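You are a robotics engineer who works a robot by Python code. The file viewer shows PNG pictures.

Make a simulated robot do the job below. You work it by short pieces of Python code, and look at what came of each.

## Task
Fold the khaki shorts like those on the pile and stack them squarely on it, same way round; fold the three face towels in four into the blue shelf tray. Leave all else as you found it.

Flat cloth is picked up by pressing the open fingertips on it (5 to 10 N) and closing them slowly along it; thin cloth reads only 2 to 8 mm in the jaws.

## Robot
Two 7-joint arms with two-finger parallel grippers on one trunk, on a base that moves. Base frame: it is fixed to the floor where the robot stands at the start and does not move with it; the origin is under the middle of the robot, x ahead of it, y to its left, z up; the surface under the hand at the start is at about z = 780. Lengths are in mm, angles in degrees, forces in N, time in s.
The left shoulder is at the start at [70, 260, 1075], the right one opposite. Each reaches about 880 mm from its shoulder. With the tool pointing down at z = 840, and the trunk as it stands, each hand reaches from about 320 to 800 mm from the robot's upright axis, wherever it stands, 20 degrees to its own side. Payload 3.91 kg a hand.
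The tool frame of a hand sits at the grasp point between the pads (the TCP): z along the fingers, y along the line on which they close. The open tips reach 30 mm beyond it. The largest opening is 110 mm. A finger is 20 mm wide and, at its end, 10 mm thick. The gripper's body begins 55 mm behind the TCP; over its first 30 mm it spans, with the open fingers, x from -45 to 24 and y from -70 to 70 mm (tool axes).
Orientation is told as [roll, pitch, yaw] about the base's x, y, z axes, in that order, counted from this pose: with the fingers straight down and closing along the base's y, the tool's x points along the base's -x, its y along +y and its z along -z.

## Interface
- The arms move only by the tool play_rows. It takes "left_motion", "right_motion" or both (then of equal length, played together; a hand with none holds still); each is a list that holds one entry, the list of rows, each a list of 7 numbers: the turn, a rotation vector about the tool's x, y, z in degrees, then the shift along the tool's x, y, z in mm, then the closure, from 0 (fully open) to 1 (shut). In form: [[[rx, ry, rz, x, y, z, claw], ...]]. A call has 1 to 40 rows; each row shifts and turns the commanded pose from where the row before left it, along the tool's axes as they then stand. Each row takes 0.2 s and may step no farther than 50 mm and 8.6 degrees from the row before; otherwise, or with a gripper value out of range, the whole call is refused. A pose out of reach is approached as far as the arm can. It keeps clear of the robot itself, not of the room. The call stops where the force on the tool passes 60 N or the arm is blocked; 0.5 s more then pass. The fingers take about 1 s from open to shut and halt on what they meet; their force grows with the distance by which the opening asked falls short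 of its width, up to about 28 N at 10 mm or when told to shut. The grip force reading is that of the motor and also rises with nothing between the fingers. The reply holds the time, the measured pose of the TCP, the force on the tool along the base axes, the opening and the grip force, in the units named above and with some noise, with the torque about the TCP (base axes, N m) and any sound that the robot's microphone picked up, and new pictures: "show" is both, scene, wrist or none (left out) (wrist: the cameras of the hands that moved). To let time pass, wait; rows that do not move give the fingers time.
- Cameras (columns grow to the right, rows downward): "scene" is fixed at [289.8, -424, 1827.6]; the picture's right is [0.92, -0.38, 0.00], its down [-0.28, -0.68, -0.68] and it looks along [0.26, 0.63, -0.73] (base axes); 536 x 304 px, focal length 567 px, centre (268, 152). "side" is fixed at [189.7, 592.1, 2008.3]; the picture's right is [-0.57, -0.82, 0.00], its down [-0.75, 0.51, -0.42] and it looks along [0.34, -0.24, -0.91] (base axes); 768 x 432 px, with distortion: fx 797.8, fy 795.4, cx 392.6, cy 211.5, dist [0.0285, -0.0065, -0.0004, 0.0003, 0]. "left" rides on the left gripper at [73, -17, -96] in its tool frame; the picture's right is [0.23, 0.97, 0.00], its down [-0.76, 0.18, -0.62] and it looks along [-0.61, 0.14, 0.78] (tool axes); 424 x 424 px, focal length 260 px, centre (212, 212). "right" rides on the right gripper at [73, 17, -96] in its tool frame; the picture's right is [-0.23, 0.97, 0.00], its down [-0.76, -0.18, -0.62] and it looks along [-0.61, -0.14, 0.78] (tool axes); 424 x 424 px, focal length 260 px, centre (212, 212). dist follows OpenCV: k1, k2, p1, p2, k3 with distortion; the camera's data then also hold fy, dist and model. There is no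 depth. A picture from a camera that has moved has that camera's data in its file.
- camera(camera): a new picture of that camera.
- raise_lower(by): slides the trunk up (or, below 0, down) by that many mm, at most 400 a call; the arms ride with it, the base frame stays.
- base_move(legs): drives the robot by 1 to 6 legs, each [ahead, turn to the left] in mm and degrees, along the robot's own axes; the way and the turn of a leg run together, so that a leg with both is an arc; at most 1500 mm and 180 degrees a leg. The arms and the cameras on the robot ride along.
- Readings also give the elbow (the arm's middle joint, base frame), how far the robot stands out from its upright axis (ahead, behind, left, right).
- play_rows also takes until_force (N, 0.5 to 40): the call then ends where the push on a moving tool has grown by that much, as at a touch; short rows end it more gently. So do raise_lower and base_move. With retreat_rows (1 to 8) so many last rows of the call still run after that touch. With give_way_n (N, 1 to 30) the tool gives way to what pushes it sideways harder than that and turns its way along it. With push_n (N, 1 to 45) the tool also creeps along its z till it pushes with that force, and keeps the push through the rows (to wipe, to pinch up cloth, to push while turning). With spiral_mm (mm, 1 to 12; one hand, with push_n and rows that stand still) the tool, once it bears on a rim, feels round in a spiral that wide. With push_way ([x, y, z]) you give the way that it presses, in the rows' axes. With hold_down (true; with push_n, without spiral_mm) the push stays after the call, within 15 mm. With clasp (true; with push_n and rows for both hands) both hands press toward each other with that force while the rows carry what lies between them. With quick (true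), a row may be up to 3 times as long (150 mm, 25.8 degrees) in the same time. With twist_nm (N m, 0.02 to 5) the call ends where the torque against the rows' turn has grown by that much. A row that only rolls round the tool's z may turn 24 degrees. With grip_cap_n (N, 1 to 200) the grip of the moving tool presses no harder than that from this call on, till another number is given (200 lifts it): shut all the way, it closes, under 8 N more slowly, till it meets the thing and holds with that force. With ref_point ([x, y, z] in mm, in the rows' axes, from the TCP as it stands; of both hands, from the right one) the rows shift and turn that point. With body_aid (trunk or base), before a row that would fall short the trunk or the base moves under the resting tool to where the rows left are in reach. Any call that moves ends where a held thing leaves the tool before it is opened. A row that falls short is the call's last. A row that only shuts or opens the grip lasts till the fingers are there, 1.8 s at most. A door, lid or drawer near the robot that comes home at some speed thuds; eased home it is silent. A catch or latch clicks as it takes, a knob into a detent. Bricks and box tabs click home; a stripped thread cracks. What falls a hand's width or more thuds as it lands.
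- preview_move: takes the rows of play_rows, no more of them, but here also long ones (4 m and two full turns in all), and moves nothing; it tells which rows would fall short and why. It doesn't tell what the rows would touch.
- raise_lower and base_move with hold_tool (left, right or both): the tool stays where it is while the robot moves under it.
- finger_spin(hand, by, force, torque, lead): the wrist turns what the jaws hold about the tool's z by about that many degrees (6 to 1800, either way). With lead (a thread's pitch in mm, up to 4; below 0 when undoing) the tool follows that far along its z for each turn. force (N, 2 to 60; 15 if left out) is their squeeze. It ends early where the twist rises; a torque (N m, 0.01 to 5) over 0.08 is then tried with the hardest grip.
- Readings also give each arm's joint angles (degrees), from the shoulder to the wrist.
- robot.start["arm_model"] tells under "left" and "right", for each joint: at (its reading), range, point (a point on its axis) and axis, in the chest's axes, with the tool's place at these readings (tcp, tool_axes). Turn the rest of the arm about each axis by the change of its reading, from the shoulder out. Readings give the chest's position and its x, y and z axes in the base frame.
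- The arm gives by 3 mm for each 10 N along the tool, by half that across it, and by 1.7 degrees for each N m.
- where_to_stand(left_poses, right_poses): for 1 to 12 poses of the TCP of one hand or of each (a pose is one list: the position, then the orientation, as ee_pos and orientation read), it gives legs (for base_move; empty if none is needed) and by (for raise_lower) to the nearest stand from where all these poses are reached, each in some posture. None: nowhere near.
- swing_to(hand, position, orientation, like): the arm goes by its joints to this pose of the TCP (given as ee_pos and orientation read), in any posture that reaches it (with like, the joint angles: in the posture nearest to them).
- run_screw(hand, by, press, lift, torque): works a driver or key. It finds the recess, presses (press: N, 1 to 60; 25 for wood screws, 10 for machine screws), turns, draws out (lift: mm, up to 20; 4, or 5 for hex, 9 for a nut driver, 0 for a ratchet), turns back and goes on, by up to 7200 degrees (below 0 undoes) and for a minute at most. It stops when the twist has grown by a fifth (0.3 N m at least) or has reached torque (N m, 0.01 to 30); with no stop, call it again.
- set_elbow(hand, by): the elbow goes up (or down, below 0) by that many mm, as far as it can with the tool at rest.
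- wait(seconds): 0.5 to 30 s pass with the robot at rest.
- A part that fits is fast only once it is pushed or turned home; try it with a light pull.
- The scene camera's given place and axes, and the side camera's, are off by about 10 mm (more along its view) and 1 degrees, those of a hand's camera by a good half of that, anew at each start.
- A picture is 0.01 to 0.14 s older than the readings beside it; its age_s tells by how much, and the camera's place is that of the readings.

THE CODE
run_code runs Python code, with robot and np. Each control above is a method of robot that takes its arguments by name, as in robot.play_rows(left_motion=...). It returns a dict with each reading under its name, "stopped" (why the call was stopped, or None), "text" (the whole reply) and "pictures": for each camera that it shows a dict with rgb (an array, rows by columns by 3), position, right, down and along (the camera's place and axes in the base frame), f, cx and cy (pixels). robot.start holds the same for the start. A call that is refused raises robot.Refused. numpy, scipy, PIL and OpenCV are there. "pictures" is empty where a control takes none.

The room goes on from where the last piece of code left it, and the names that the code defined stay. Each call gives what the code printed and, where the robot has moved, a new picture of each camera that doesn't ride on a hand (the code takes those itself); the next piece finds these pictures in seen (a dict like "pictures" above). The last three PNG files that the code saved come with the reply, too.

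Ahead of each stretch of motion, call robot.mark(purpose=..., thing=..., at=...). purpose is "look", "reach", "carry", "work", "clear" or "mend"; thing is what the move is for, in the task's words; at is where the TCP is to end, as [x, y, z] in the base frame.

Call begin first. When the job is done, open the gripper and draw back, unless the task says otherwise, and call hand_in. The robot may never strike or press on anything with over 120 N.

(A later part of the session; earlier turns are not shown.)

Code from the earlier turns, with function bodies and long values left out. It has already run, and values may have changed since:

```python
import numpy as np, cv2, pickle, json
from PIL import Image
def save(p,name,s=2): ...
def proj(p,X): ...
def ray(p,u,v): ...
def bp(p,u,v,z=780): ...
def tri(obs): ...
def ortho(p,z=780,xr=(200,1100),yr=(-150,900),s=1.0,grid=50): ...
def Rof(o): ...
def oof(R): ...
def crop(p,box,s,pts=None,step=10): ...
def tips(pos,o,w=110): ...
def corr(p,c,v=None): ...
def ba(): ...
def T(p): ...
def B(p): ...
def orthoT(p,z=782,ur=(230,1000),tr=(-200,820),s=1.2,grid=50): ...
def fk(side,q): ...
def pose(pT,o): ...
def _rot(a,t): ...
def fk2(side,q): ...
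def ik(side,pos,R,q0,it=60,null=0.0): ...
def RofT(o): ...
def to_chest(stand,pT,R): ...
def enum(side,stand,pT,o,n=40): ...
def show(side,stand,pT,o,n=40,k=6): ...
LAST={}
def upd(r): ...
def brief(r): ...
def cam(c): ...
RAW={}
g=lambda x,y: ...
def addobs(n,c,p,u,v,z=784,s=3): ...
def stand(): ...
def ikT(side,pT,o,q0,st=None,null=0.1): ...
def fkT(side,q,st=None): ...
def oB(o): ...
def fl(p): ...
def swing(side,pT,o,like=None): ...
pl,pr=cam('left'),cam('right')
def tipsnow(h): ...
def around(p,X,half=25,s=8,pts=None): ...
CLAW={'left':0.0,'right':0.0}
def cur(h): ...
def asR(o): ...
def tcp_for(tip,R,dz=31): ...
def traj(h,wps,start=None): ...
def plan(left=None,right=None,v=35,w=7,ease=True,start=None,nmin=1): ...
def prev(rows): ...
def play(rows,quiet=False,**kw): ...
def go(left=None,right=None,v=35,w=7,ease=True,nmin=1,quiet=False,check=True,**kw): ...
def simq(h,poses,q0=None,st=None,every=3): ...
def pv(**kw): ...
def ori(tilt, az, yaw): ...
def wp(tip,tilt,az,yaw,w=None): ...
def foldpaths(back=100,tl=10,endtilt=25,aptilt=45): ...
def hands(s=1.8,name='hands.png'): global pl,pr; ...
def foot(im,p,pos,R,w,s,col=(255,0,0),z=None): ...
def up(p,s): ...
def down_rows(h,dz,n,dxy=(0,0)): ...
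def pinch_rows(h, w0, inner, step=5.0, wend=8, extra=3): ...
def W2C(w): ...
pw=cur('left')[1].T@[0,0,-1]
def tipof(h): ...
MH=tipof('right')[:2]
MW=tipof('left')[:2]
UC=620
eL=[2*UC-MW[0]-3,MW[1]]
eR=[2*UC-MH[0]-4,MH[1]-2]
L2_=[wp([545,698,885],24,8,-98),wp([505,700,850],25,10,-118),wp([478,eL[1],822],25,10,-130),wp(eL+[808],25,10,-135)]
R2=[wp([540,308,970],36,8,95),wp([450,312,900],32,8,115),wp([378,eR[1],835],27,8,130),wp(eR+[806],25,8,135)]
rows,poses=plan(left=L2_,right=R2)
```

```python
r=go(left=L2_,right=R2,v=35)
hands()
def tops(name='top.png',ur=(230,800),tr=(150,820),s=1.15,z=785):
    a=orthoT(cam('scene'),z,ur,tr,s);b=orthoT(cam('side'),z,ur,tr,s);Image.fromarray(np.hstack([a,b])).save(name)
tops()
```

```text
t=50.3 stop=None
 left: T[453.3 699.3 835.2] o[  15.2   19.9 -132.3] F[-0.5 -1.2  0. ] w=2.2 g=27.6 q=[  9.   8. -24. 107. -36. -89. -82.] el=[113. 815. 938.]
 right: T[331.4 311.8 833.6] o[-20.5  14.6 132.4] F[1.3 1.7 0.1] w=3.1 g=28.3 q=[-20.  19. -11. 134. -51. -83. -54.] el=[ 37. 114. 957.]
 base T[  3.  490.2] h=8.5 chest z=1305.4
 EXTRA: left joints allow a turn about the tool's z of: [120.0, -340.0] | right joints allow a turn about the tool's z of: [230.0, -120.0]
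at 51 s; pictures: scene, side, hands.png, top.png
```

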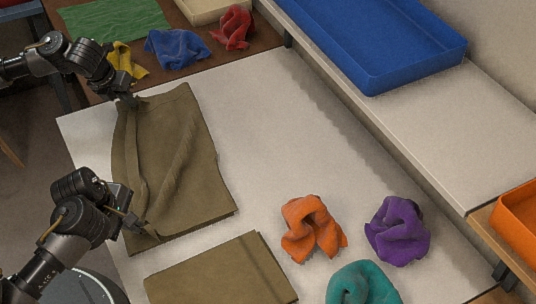

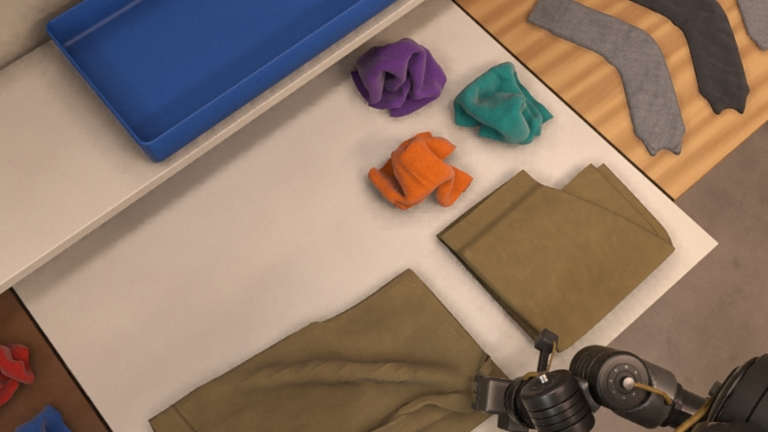

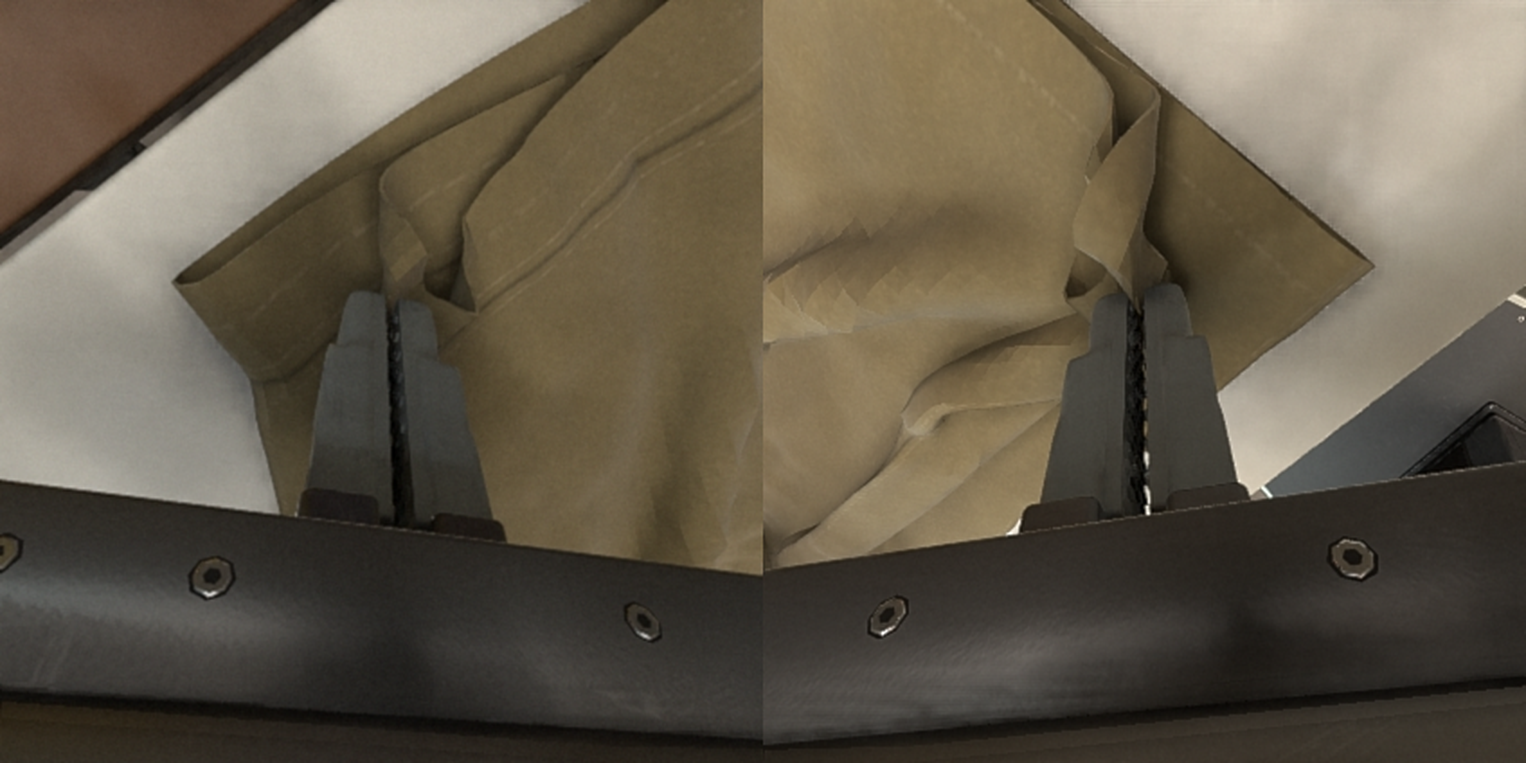

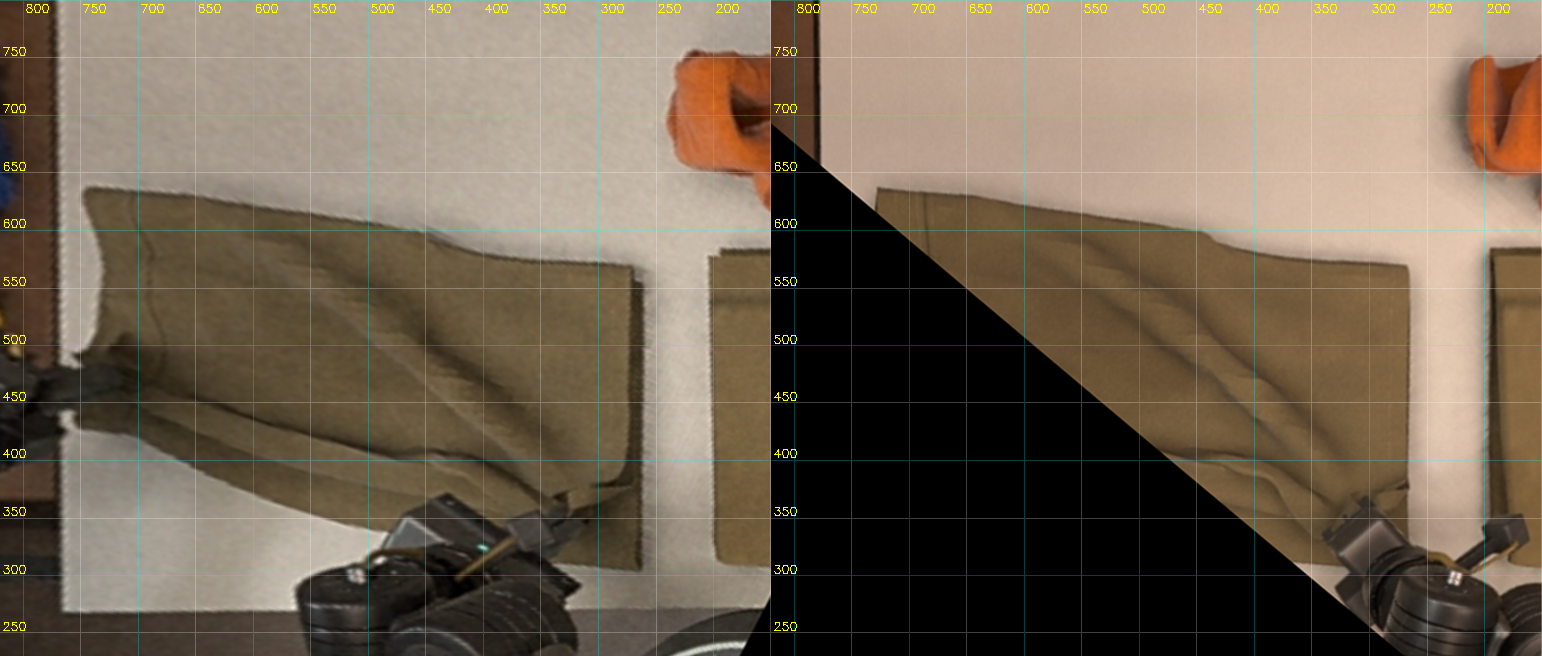

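```python
robot.mark(purpose='clear',thing='khaki shorts',at=fl(B([330,300,900])))
tl,tr_=tipof('left'),tipof('right')
r=go(left=[wp(tl+[0,0,0],25,10,-135,18),wp(tl+[-8,6,8],25,10,-135,34),wp(tl+[-25,15,45],22,10,-125,45),wp(tl+[-45,10,110],20,5,-100,45)],
     right=[wp(tr_+[0,0,0],25,8,135,18),wp(tr_+[-8,-6,8],25,8,135,34),wp(tr_+[-20,-15,45],20,8,125,45),wp(tr_+[-10,-40,110],15,0,100,45)],v=20)
hands();tops()
```

```text
Traceback (most recent call last):
  File "code30", line 4, in <module>
    r=go(left=[wp(tl+[0,0,0],25,10,-135,18),wp(tl+[-8,6,8],25,10,-135,34),wp(tl+[-25,15,45],22,10,-125,45),wp(tl+[-45,10,110],20,5,-100,45)],
  File "code20", line 66, in go
    if 'fall short' in t and 'row' in t.split('fall short')[1][:12]: raise RuntimeError(t)
                                                                     ^^^^^^^^^^^^^^^^^^^^^
RuntimeError: right hand would fall short: row 6, 7, 8, 9, 10 (row 6: joint 4 at its end (1 is at the shoulder); short by 11.0 mm and 4.0 degrees; the last pose is in reach with the trunk moved by 50.0 mm; with body_aid the robot looks for a place from which the rows are in reach)
at 51 s; pictures: scene, side
```

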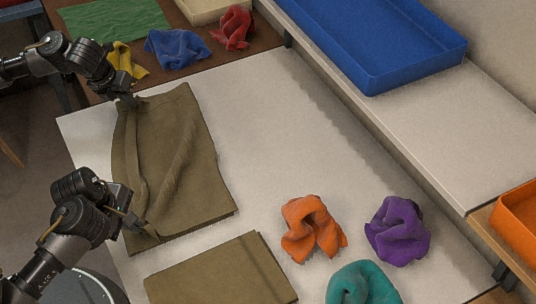

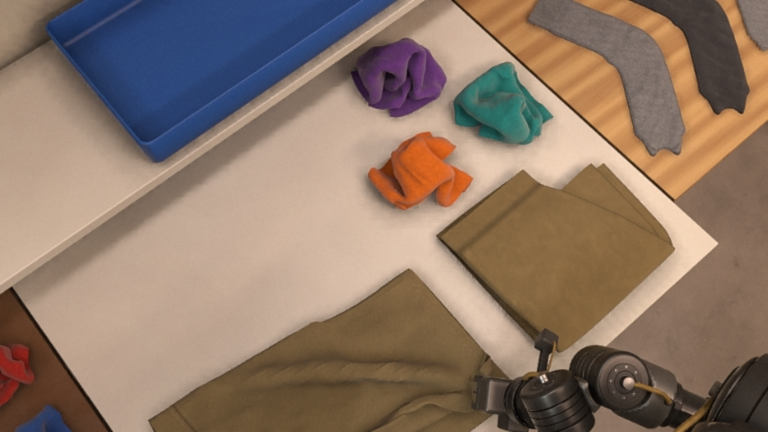

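```python
r=go(left=[wp(tl+[0,0,0],25,10,-135,18),wp(tl+[-8,6,8],25,10,-135,34),wp(tl+[-20,12,40],22,10,-128,45),wp(tl+[-30,15,70],20,5,-115,45)],
     right=[wp(tr_+[0,0,0],25,8,135,18),wp(tr_+[-6,-6,8],22,8,135,34),wp(tr_+[-8,-15,35],14,8,130,45),wp(tr_+[0,-30,60],10,0,120,45)],v=20)
hands();tops()
```

```text
t=52.4 stop=None
 left: T[425.9 715.4 906.4] o[  17.3   10.1 -113.7] F[-0.6  0.4 -0.2] w=44.7 g=0.0 q=[   4.   -8.   -5.  121.  -29. -107.  -93.] el=[ 98. 714. 934.]
 right: T[338.8 284.4 896.5] o[ -8.6   5.3 119.8] F[ 0.1 -0.1 -0.1] w=44.9 g=0.1 q=[ -16.   -1.   -0.  141.   -6. -115. -107.] el=[ 38. 238. 933.]
 base T[  3.  490.2] h=8.5 chest z=1305.3
 EXTRA: left joints allow a turn about the tool's z of: [20.0, -60.0] | right joints allow a turn about the tool's z of: [60.0, -70.0]
at 52 s; pictures: scene, side, hands.png, top.png
```

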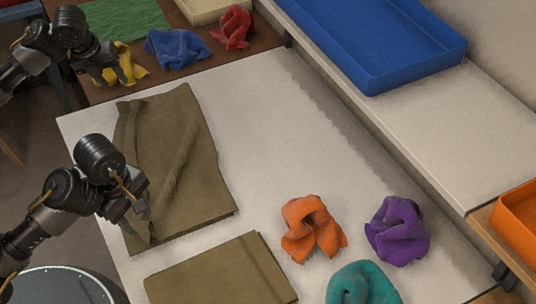

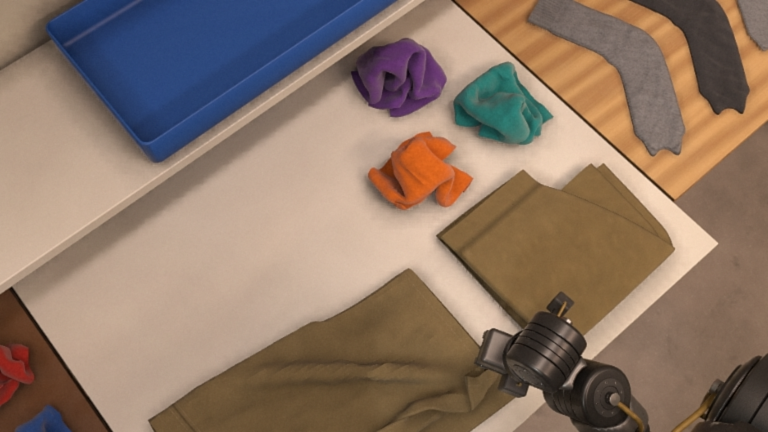

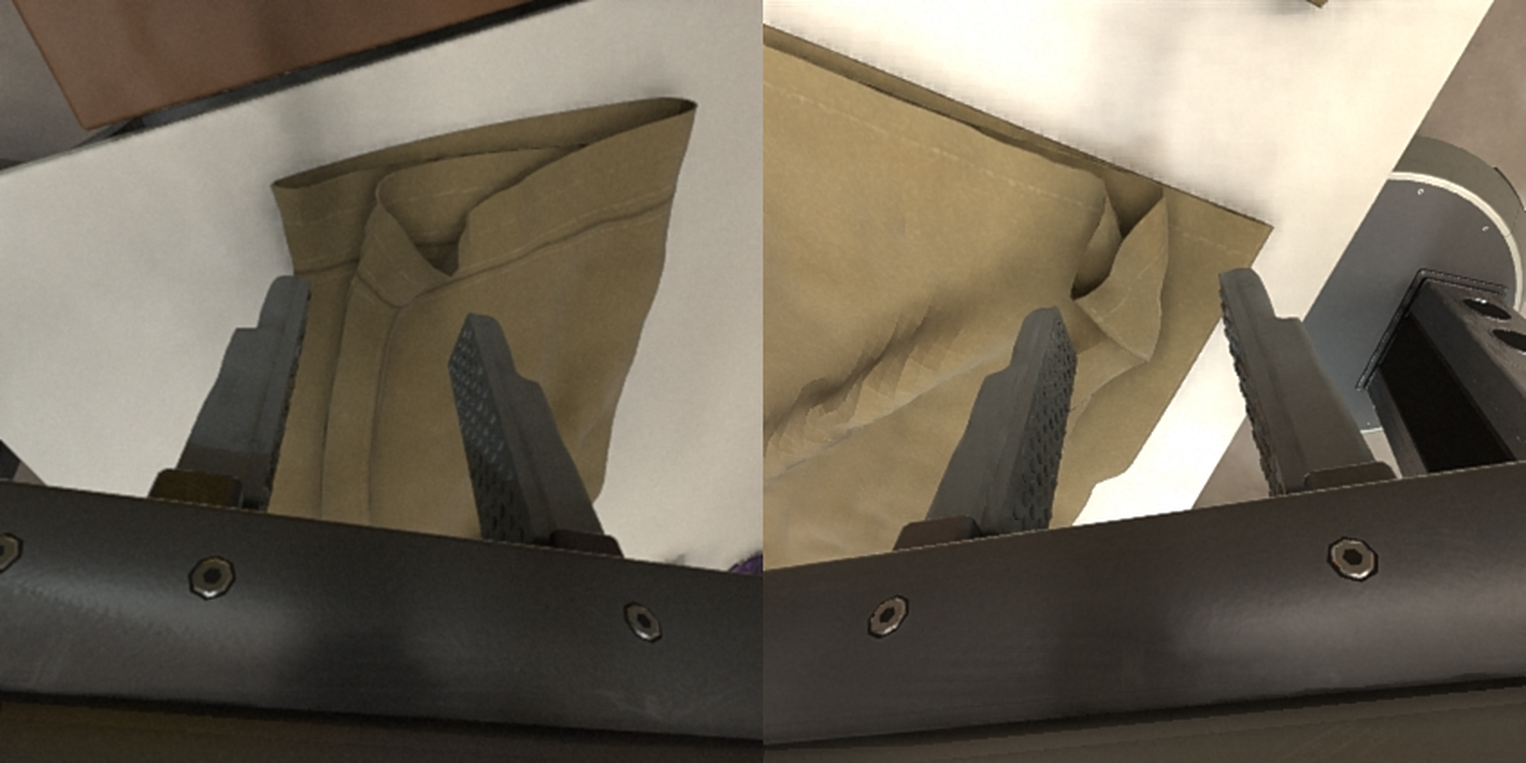

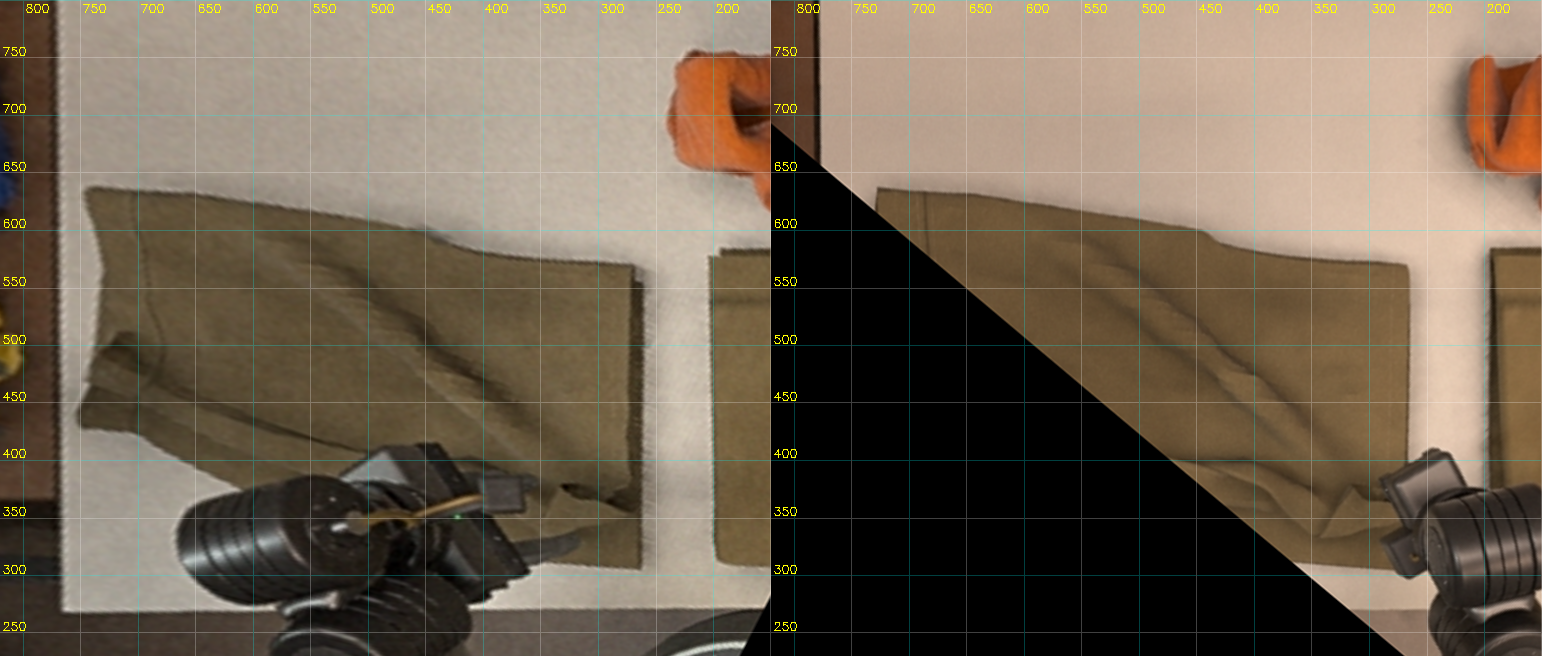

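```python
ps,pd=cam('scene'),cam('side')
Image.fromarray(crop(ps,(95,70,255,270),6,step=10)).save('a.png')
Image.fromarray(np.hstack([crop(pl,(140,60,290,210),5,step=10),crop(pr,(140,70,290,220),5,step=10)])).save('b.png')
Image.fromarray(np.hstack([orthoT(pl,795,(330,680),(480,800),2.2,grid=50),orthoT(pr,795,(260,610),(230,550),2.2,grid=50)])).save('c.png')
```

```text
at 52 s; pictures: a.png, b.png, c.png
```

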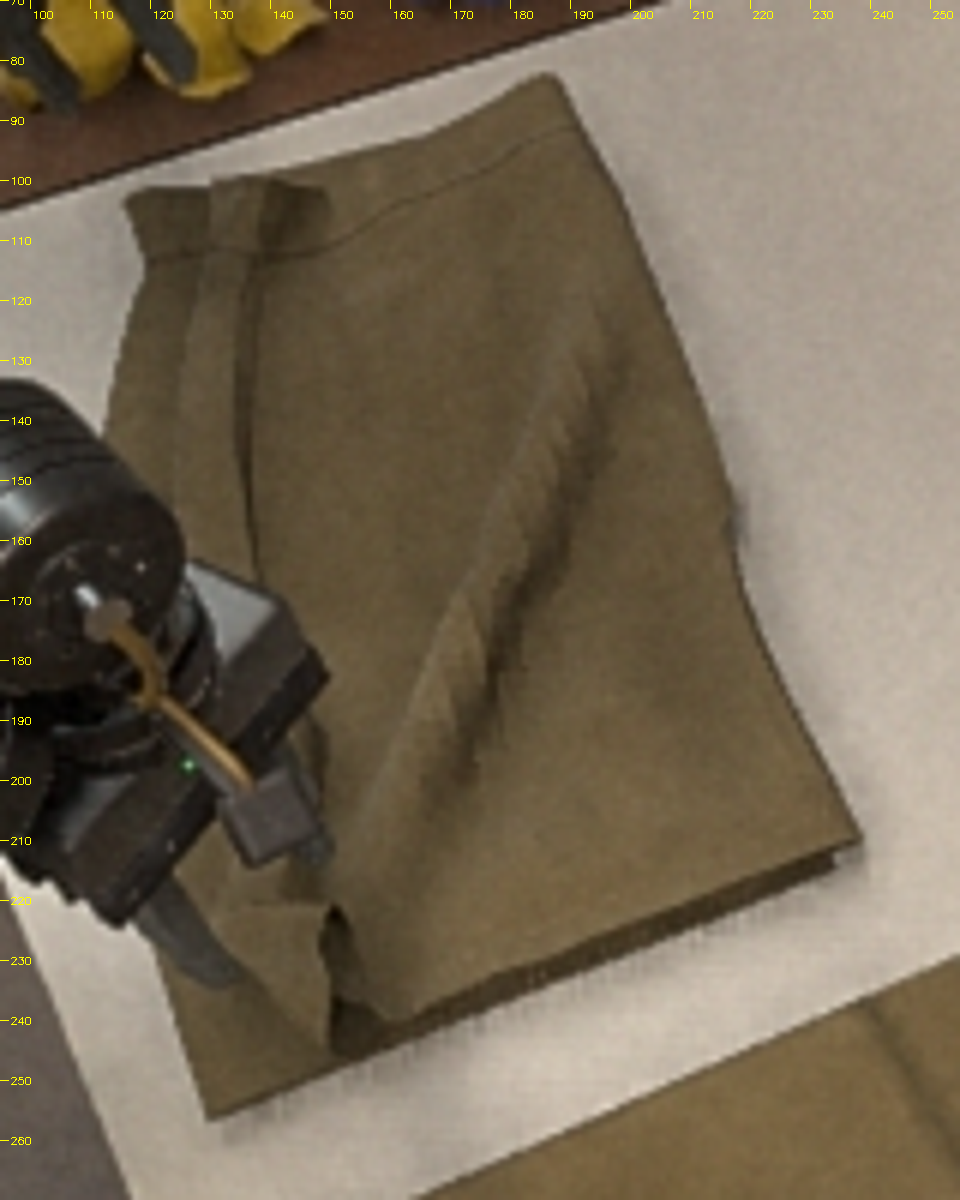

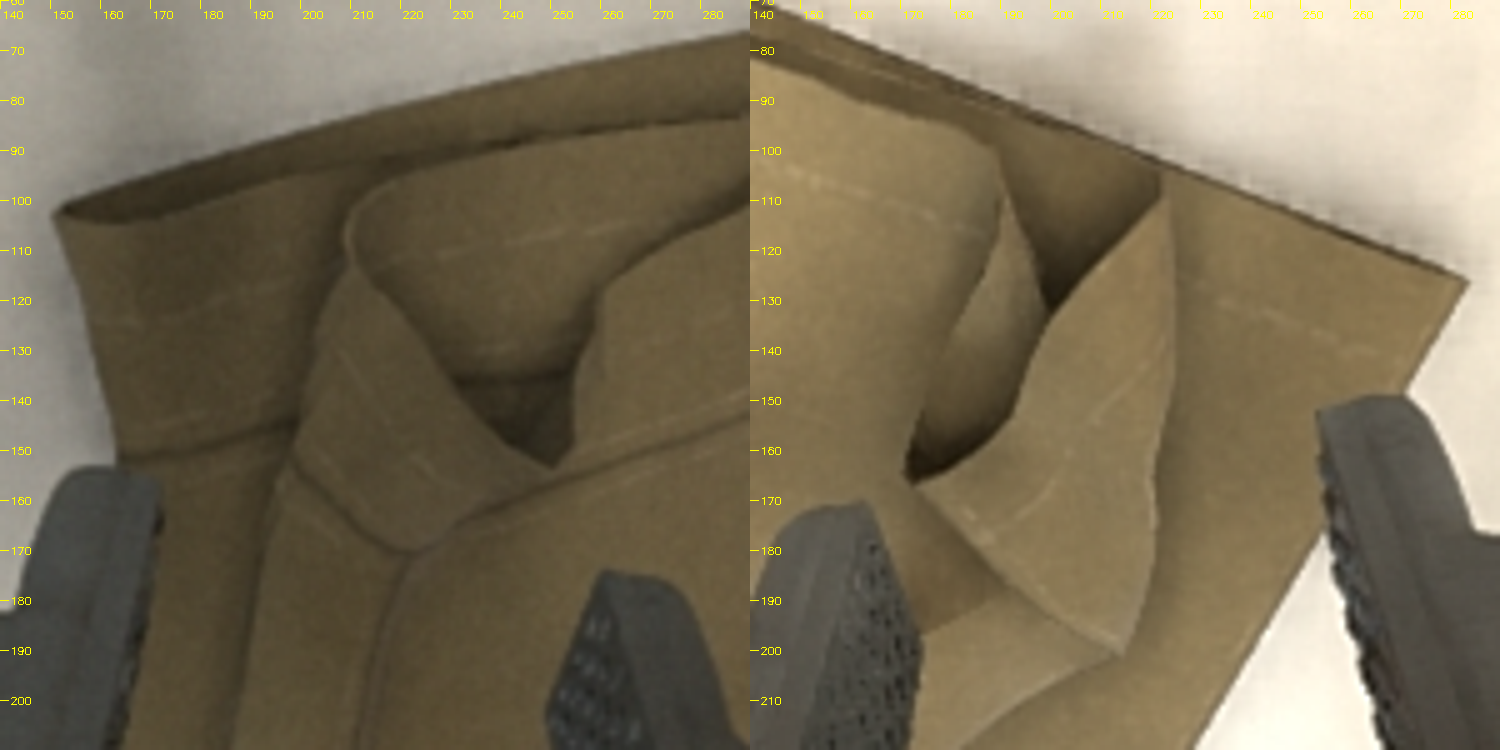

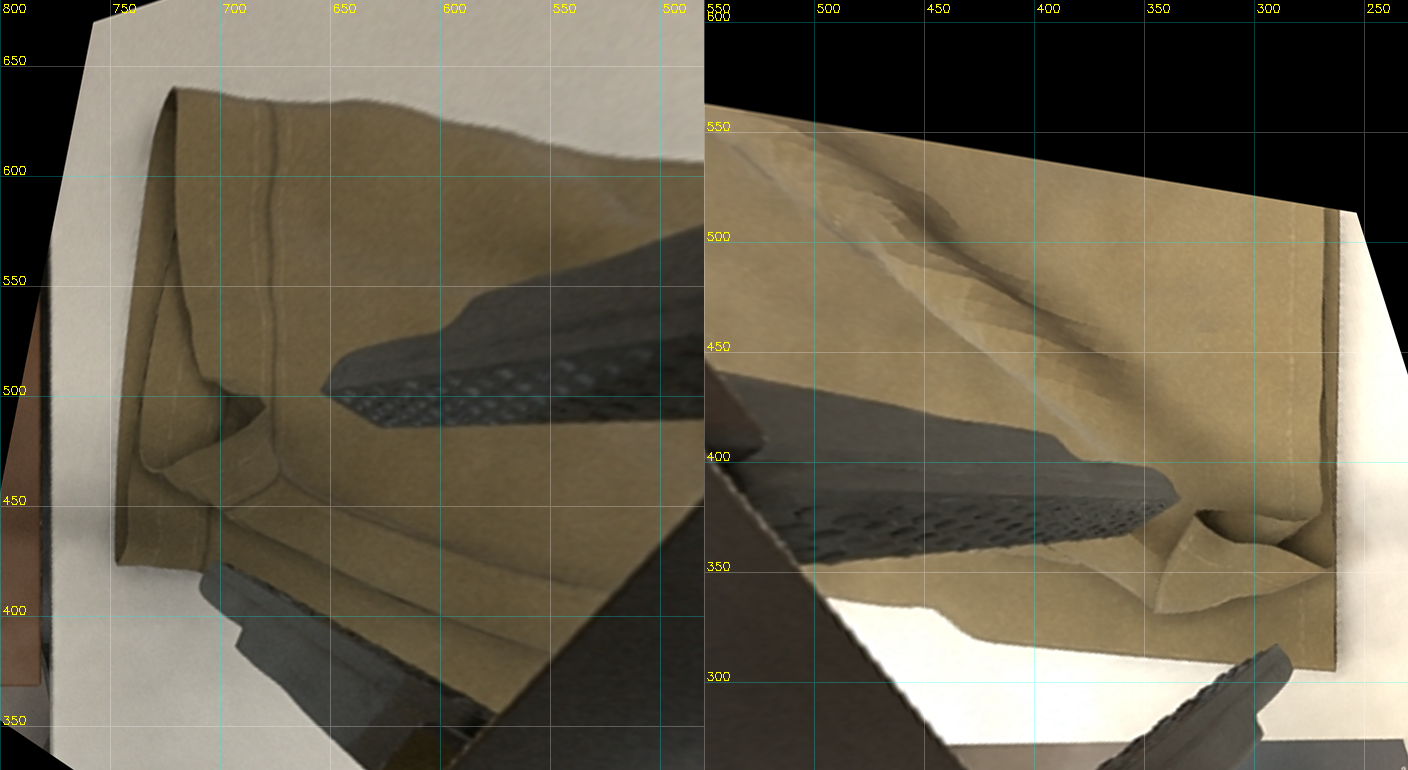

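```python
def t3(*o):
    X_,e=tri(o);print(T(X_),e);return T(X_)
wc=t3((pl,251,153),(ps,138,100.5))
t3((pl,220,171),(ps,135.5,111.5))
hc=t3((pr,171.5,166),(ps,150,220.5))
t3((pr,215,201),(ps,131,221))
t3((pr,222,97),(ps,150,247))
t3((pl,695/1.8,104/1.8),(ps,186.5,82),(pd,149,420))
t3((pd,411,268.5),(ps,239,210))
t3((pl,150,102.5),(ps,115.5,102))
t3((pr,284,116.5),(ps,129.3,256.5))
print(T(bp(ps,234,214,783)))
```

```text
[481.2 694.1 821.7] [array([-3.4,  1.1]), array([ 0.9, -0.6])]
[462.  677.1 801.1] [array([ 0.8, -0.2]), array([-0.2,  0.1])]
[376.  324.3 798.9] [array([0.8, 0.1]), array([ 0.3, -0.2])]
[334.2 324.7 824.1] [array([-0.3, -2. ]), array([-0.6, -0.5])]
[353.2 259.9 795.2] [array([1.9, 1. ]), array([ 0.7, -0.2])]
[629.5 724.8 803.9] [array([0.5, 0.3]), array([ 0.3, -0. ]), array([0.1, 0.9])]
[567.4 265.7 789.2] [array([-0.5, -0.7]), array([-0.5,  0.3])]
[425.8 746.7 793.1] [array([ 3.6, -0.8]), array([-1. ,  0.3])]
[305.9 258.3 792.5] [array([1.5, 2. ]), array([0.9, 0.1])]
[555.4 265.  783. ]
at 52 s; pictures: none, as the robot has not moved
```

```python
PLa,PRa=pl,pr
robot.mark(purpose='mend',thing='khaki shorts, rolled edge of the top leg',at=fl(B([367,316,822])))
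r=upd(robot.raise_lower(by=45))
r=go(left=[wp([470,700,880],5,0,-98,40),wp([486,693,842],0,0,-90,38)],right=[wp([362,305,870],3,0,100,40),wp([367,316,838],0,0,90,38)],v=25)
hands()
def overlay(zs={'left':799,'right':791},name='a.png',hs=('left','right'),s=1.8):
    ims=[]
    for h in hs:
        p=corr(RAW[h],h);im=up(p,s);w=LAST[h+'_width']+2;foot(im,p,*cur(h),w,s,z=zs[h]);ims.append(im)
    Image.fromarray(np.hstack(ims)).save(name)
overlay()
```

```text
t=56.5 stop=None
 left: T[485.6 693.  873.3] o[  0.1   0.2 -89.9] F[-0.1 -0.1 -0.1] w=38.7 g=0.1 q=[  18.   -8.  -10.   88.  -15. -107.  -72.] el=[ 184.  725. 1002.]
 right: T[367.8 316.2 868.6] o[-0.1 -0.3 89.7] F[-0.1  0.   0.2] w=38.7 g=0.0 q=[  -8.    9.  -17.  122.   17. -112.  -78.] el=[ 96. 194. 974.]
 base T[  3.  490.2] h=8.5 chest z=1349.8
 EXTRA: left joints allow a turn about the tool's z of: [10.0, -40.0] | right joints allow a turn about the tool's z of: [30.0, -100.0]
at 56 s; pictures: scene, side, hands.png, a.png
```

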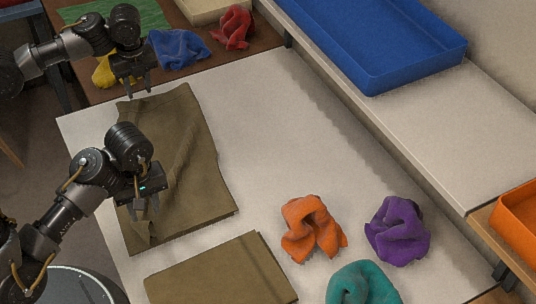

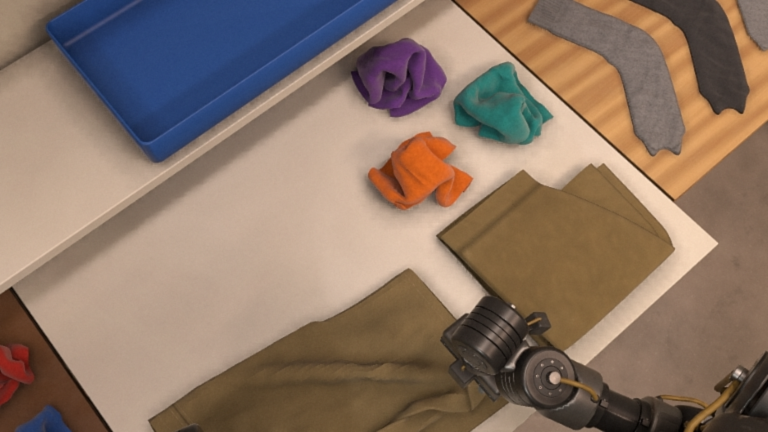

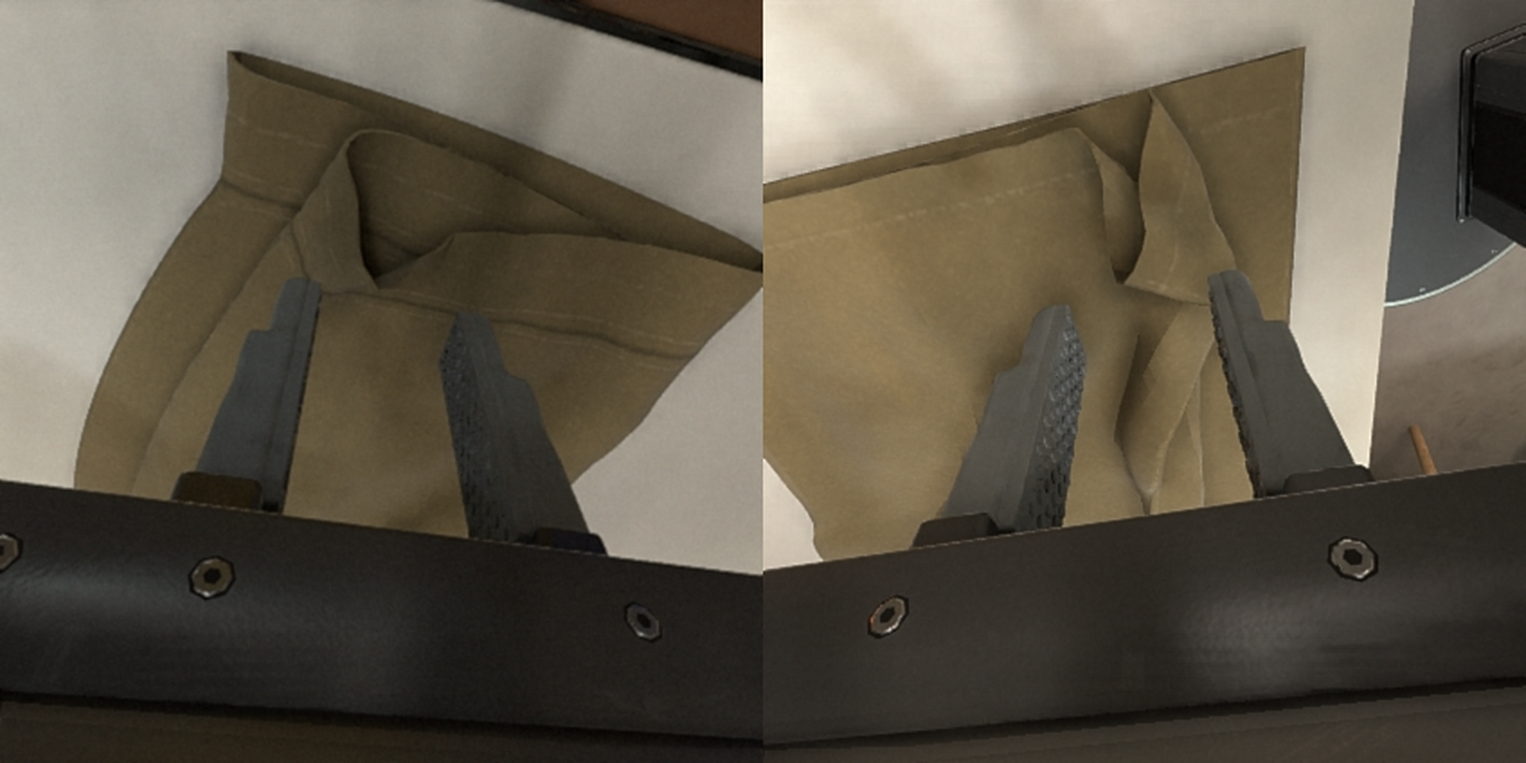

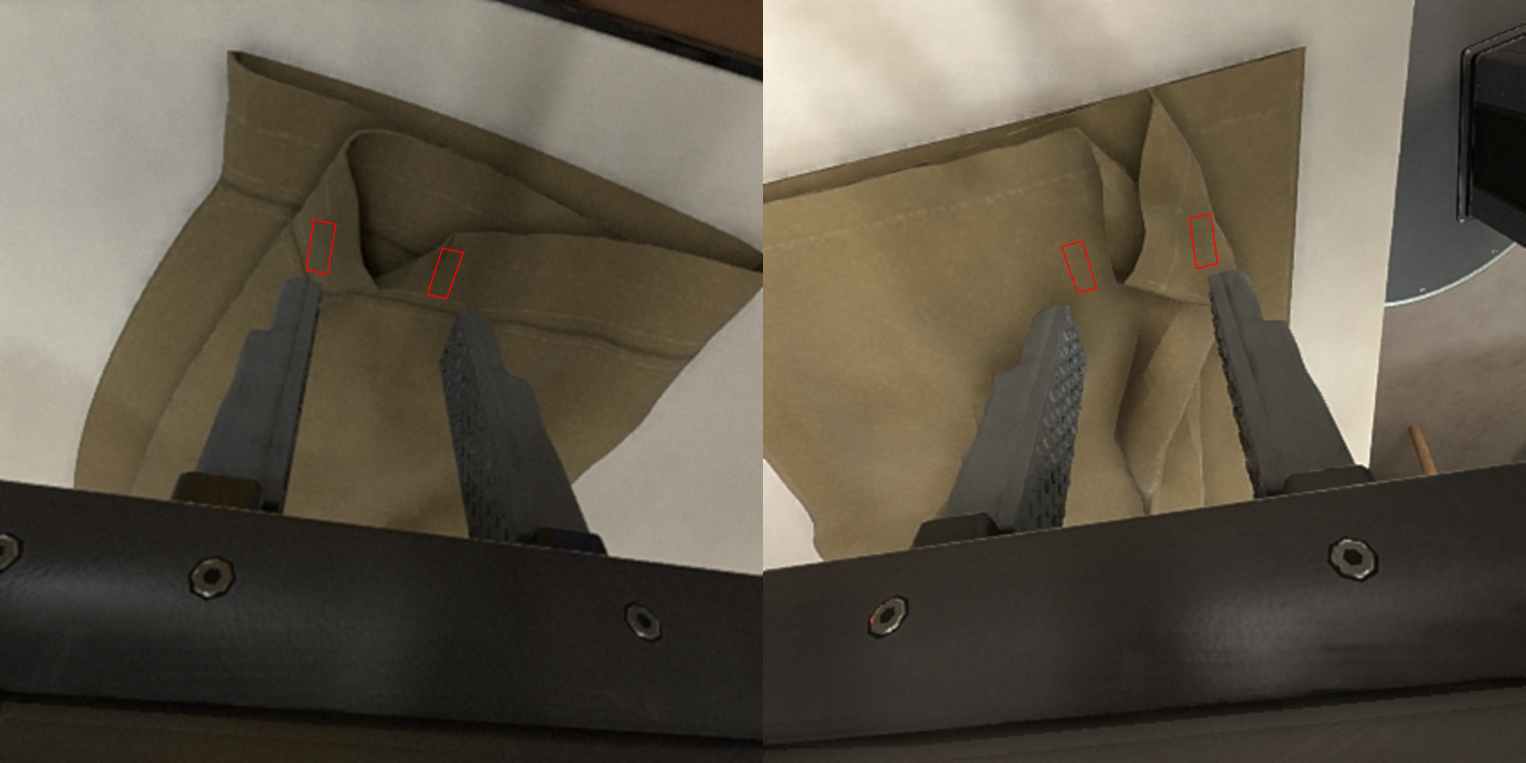

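```python
g=lambda x,y:((x-763.2)/1.8,y/1.8);gl=lambda x,y:(x/1.8,y/1.8)
print('waist tip');t3((PLa,251,153),(pl,*gl(379,290)));t3((PLa,251,153),(pl,*gl(379,290)),(ps,138,100.5))
print('back ply kink');t3((PLa,259,119),(pl,*gl(452,235)))
print('seam at band');t3((PLa,220,171),(pl,*gl(318,292)))
print('low corner');t3((PLa,150,102.5),(pl,*gl(228,51)))
print('hem tip');t3((PRa,171.5,166),(pr,*g(1120,283)));t3((PRa,171.5,166),(pr,*g(1120,283)),(ps,150,220.5))
print('low hem');t3((PRa,284,116.5),(pr,*g(1305,47)))
Image.fromarray(np.hstack([crop(pl,(140,60,290,210),5,step=10),crop(pr,(140,60,290,210),5,step=10)])).save('b.png')
```

```text
waist tip
[483.7 693.9 823.2] [array([0.3, 0.8]), array([ 0.2, -1.1])]
[482.1 693.5 822.1] [array([-2.2,  1.5]), array([-2.5, -1.9]), array([ 1.2, -0.7])]
back ply kink
[510.7 705.2 788.4] [array([0. , 0.3]), array([ 0.2, -0.4])]
seam at band
[463.1 672.7 794.6] [array([0.3, 0.7]), array([ 0.2, -1. ])]
low corner
[423.5 745.5 786.9] [array([0.1, 0.4]), array([ 0.2, -0.6])]
hem tip
[372.7 308.9 826.7] [array([-0.5, -0.2]), array([ 0.7, -0.1])]
[375.5 319.6 805.7] [array([ 0.5, -1.1]), array([1.4, 0.5]), array([ 0.3, -0.4])]
low hem
[300.6 264.7 766.8] [array([1.1, 3.1]), array([-3.4, -2.8])]
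at 56 s; pictures: b.png
```

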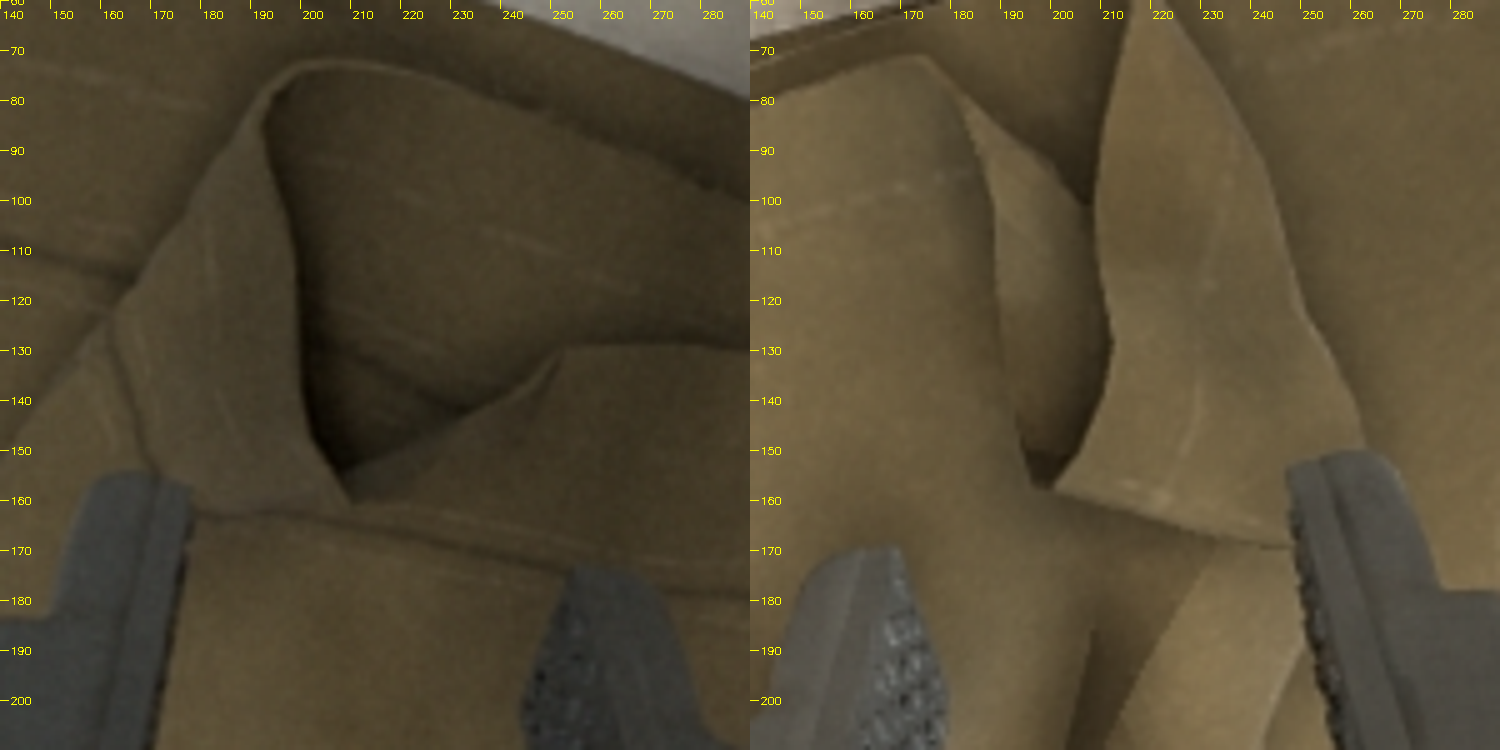

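```python
r=go(left=[wp([484,696,807],0,0,-90,38)],right=[wp([367,320,793],0,0,90,38)],v=15,until_force=3)
hands()
```

```text
t=58.8 stop=None
 left: T[484.4 696.2 837.9] o[ -0.1  -0.3 -89.9] F[-0.3  0.4  0. ] w=38.7 g=0.0 q=[  17.   -7.  -10.   83.  -15. -101.  -72.] el=[ 179.  733. 1000.]
 right: T[367.  319.5 825.1] o[ 0.1  0.1 89.7] F[0.  0.  0.5] w=38.7 g=0.1 q=[ -10.    7.  -17.  115.   17. -104.  -80.] el=[ 85. 202. 974.]
 base T[  3.  490.2] h=8.5 chest z=1349.8
 EXTRA: left joints allow a turn about the tool's z of: [80.0, -60.0] | right joints allow a turn about the tool's z of: [40.0, -110.0]
at 59 s; pictures: scene, side, hands.png
```

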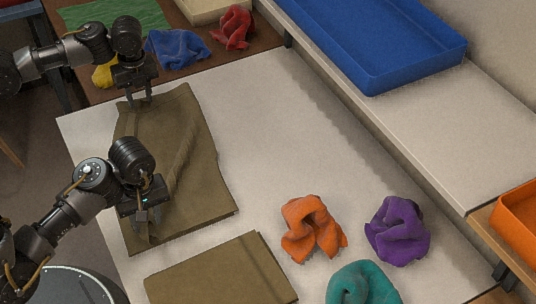

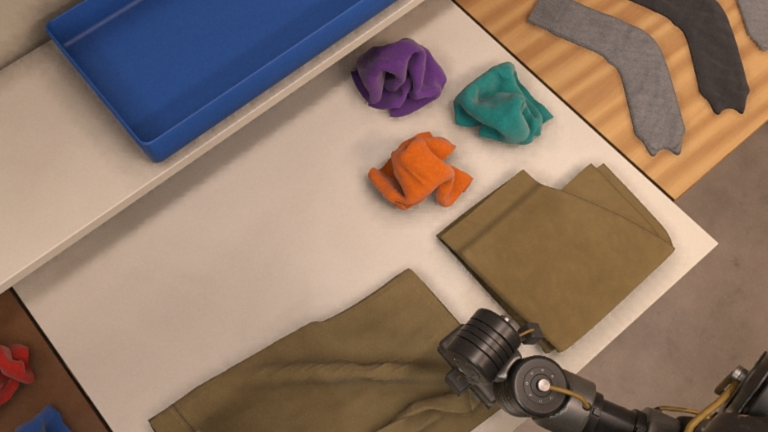

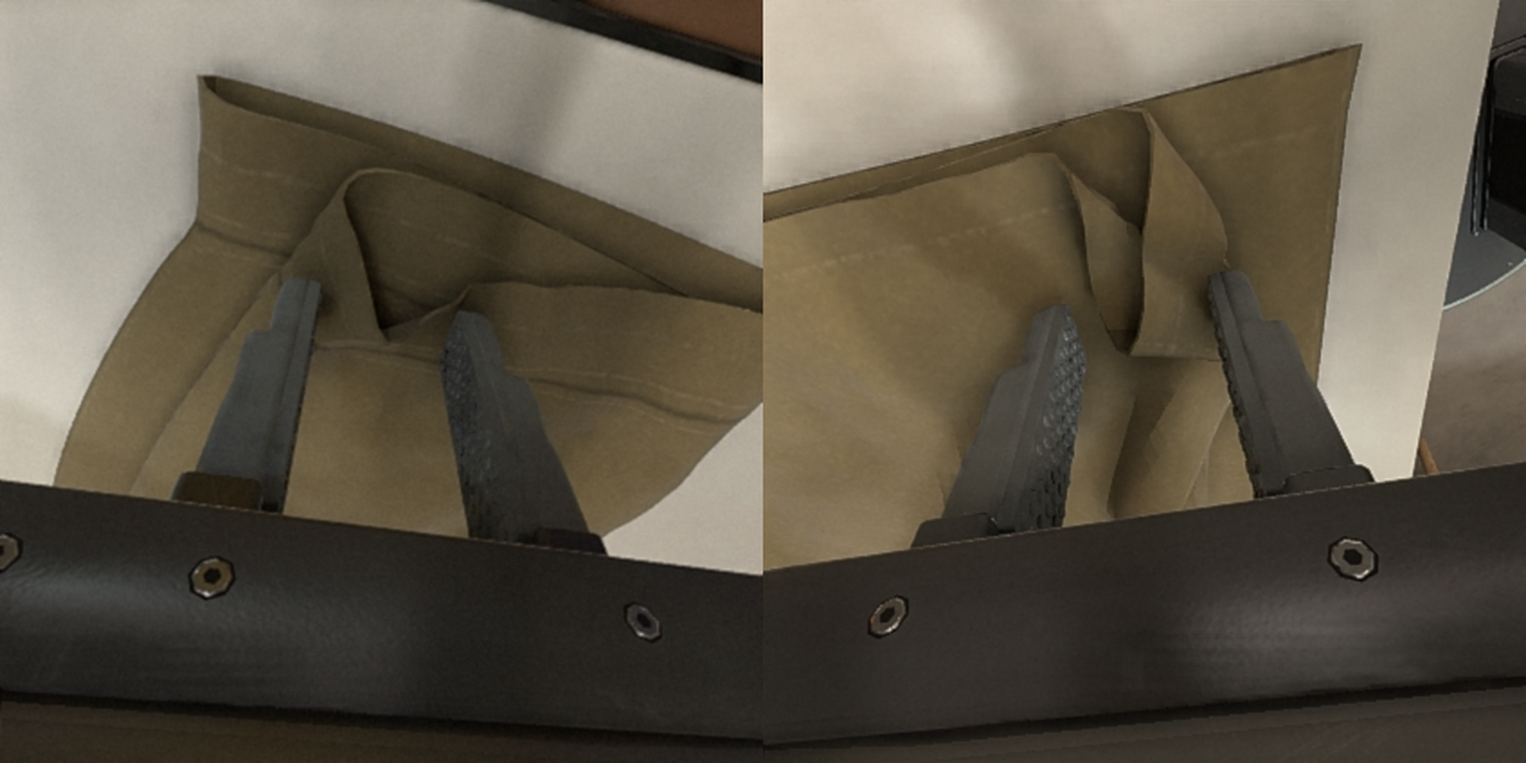

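```python
r=play({'left':pinch_rows('left',38,0,step=8,extra=2),'right':pinch_rows('right',38,0.5,step=8,extra=2)})
hands()
tl,tr_=tipof('left'),tipof('right');print(tl,tr_)
LU=[wp([490,715,850],8,0,-90),wp([545,735,905],18,0,-90),wp([628,738,968],30,0,-90)]
RU=[wp([385,300,870],14,0,90),wp([490,275,975],32,0,90),wp([630,272,1085],45,0,90)]
LD=[wp([540,738,893],28,0,-90),wp([470,738,830],30,0,-90),wp([442,738,803],30,0,-90)]
RD=[wp([480,272,960],36,0,90),wp([365,272,850],28,0,90),wp([318,272,803],28,0,90)]
print(pv(left=LU+LD,right=RU+RD))
```

```text
t=61.1 stop=None
 left: T[484.7 695.8 837.8] o[ -0.1  -0.3 -89.9] F[-0.2  0.  -0.2] w=2.2 g=19.3 q=[  17.   -7.  -10.   83.  -15. -101.  -72.] el=[ 179.  733. 1000.]
 right: T[358.4 319.5 824.8] o[ 0.1  0.1 90.2] F[0.2 0.1 0.5] w=2.2 g=27.9 q=[ -11.    8.  -17.  116.   16. -104.  -79.] el=[ 78. 199. 975.]
 base T[  3.  490.2] h=8.5 chest z=1349.8
 EXTRA: left joints allow a turn about the tool's z of: [80.0, -60.0] | right joints allow a turn about the tool's z of: [40.0, -110.0]
[484.7 695.6 806.8] [358.4 319.4 793.8]
every row is in reach
at 61 s; pictures: scene, side, hands.png
```

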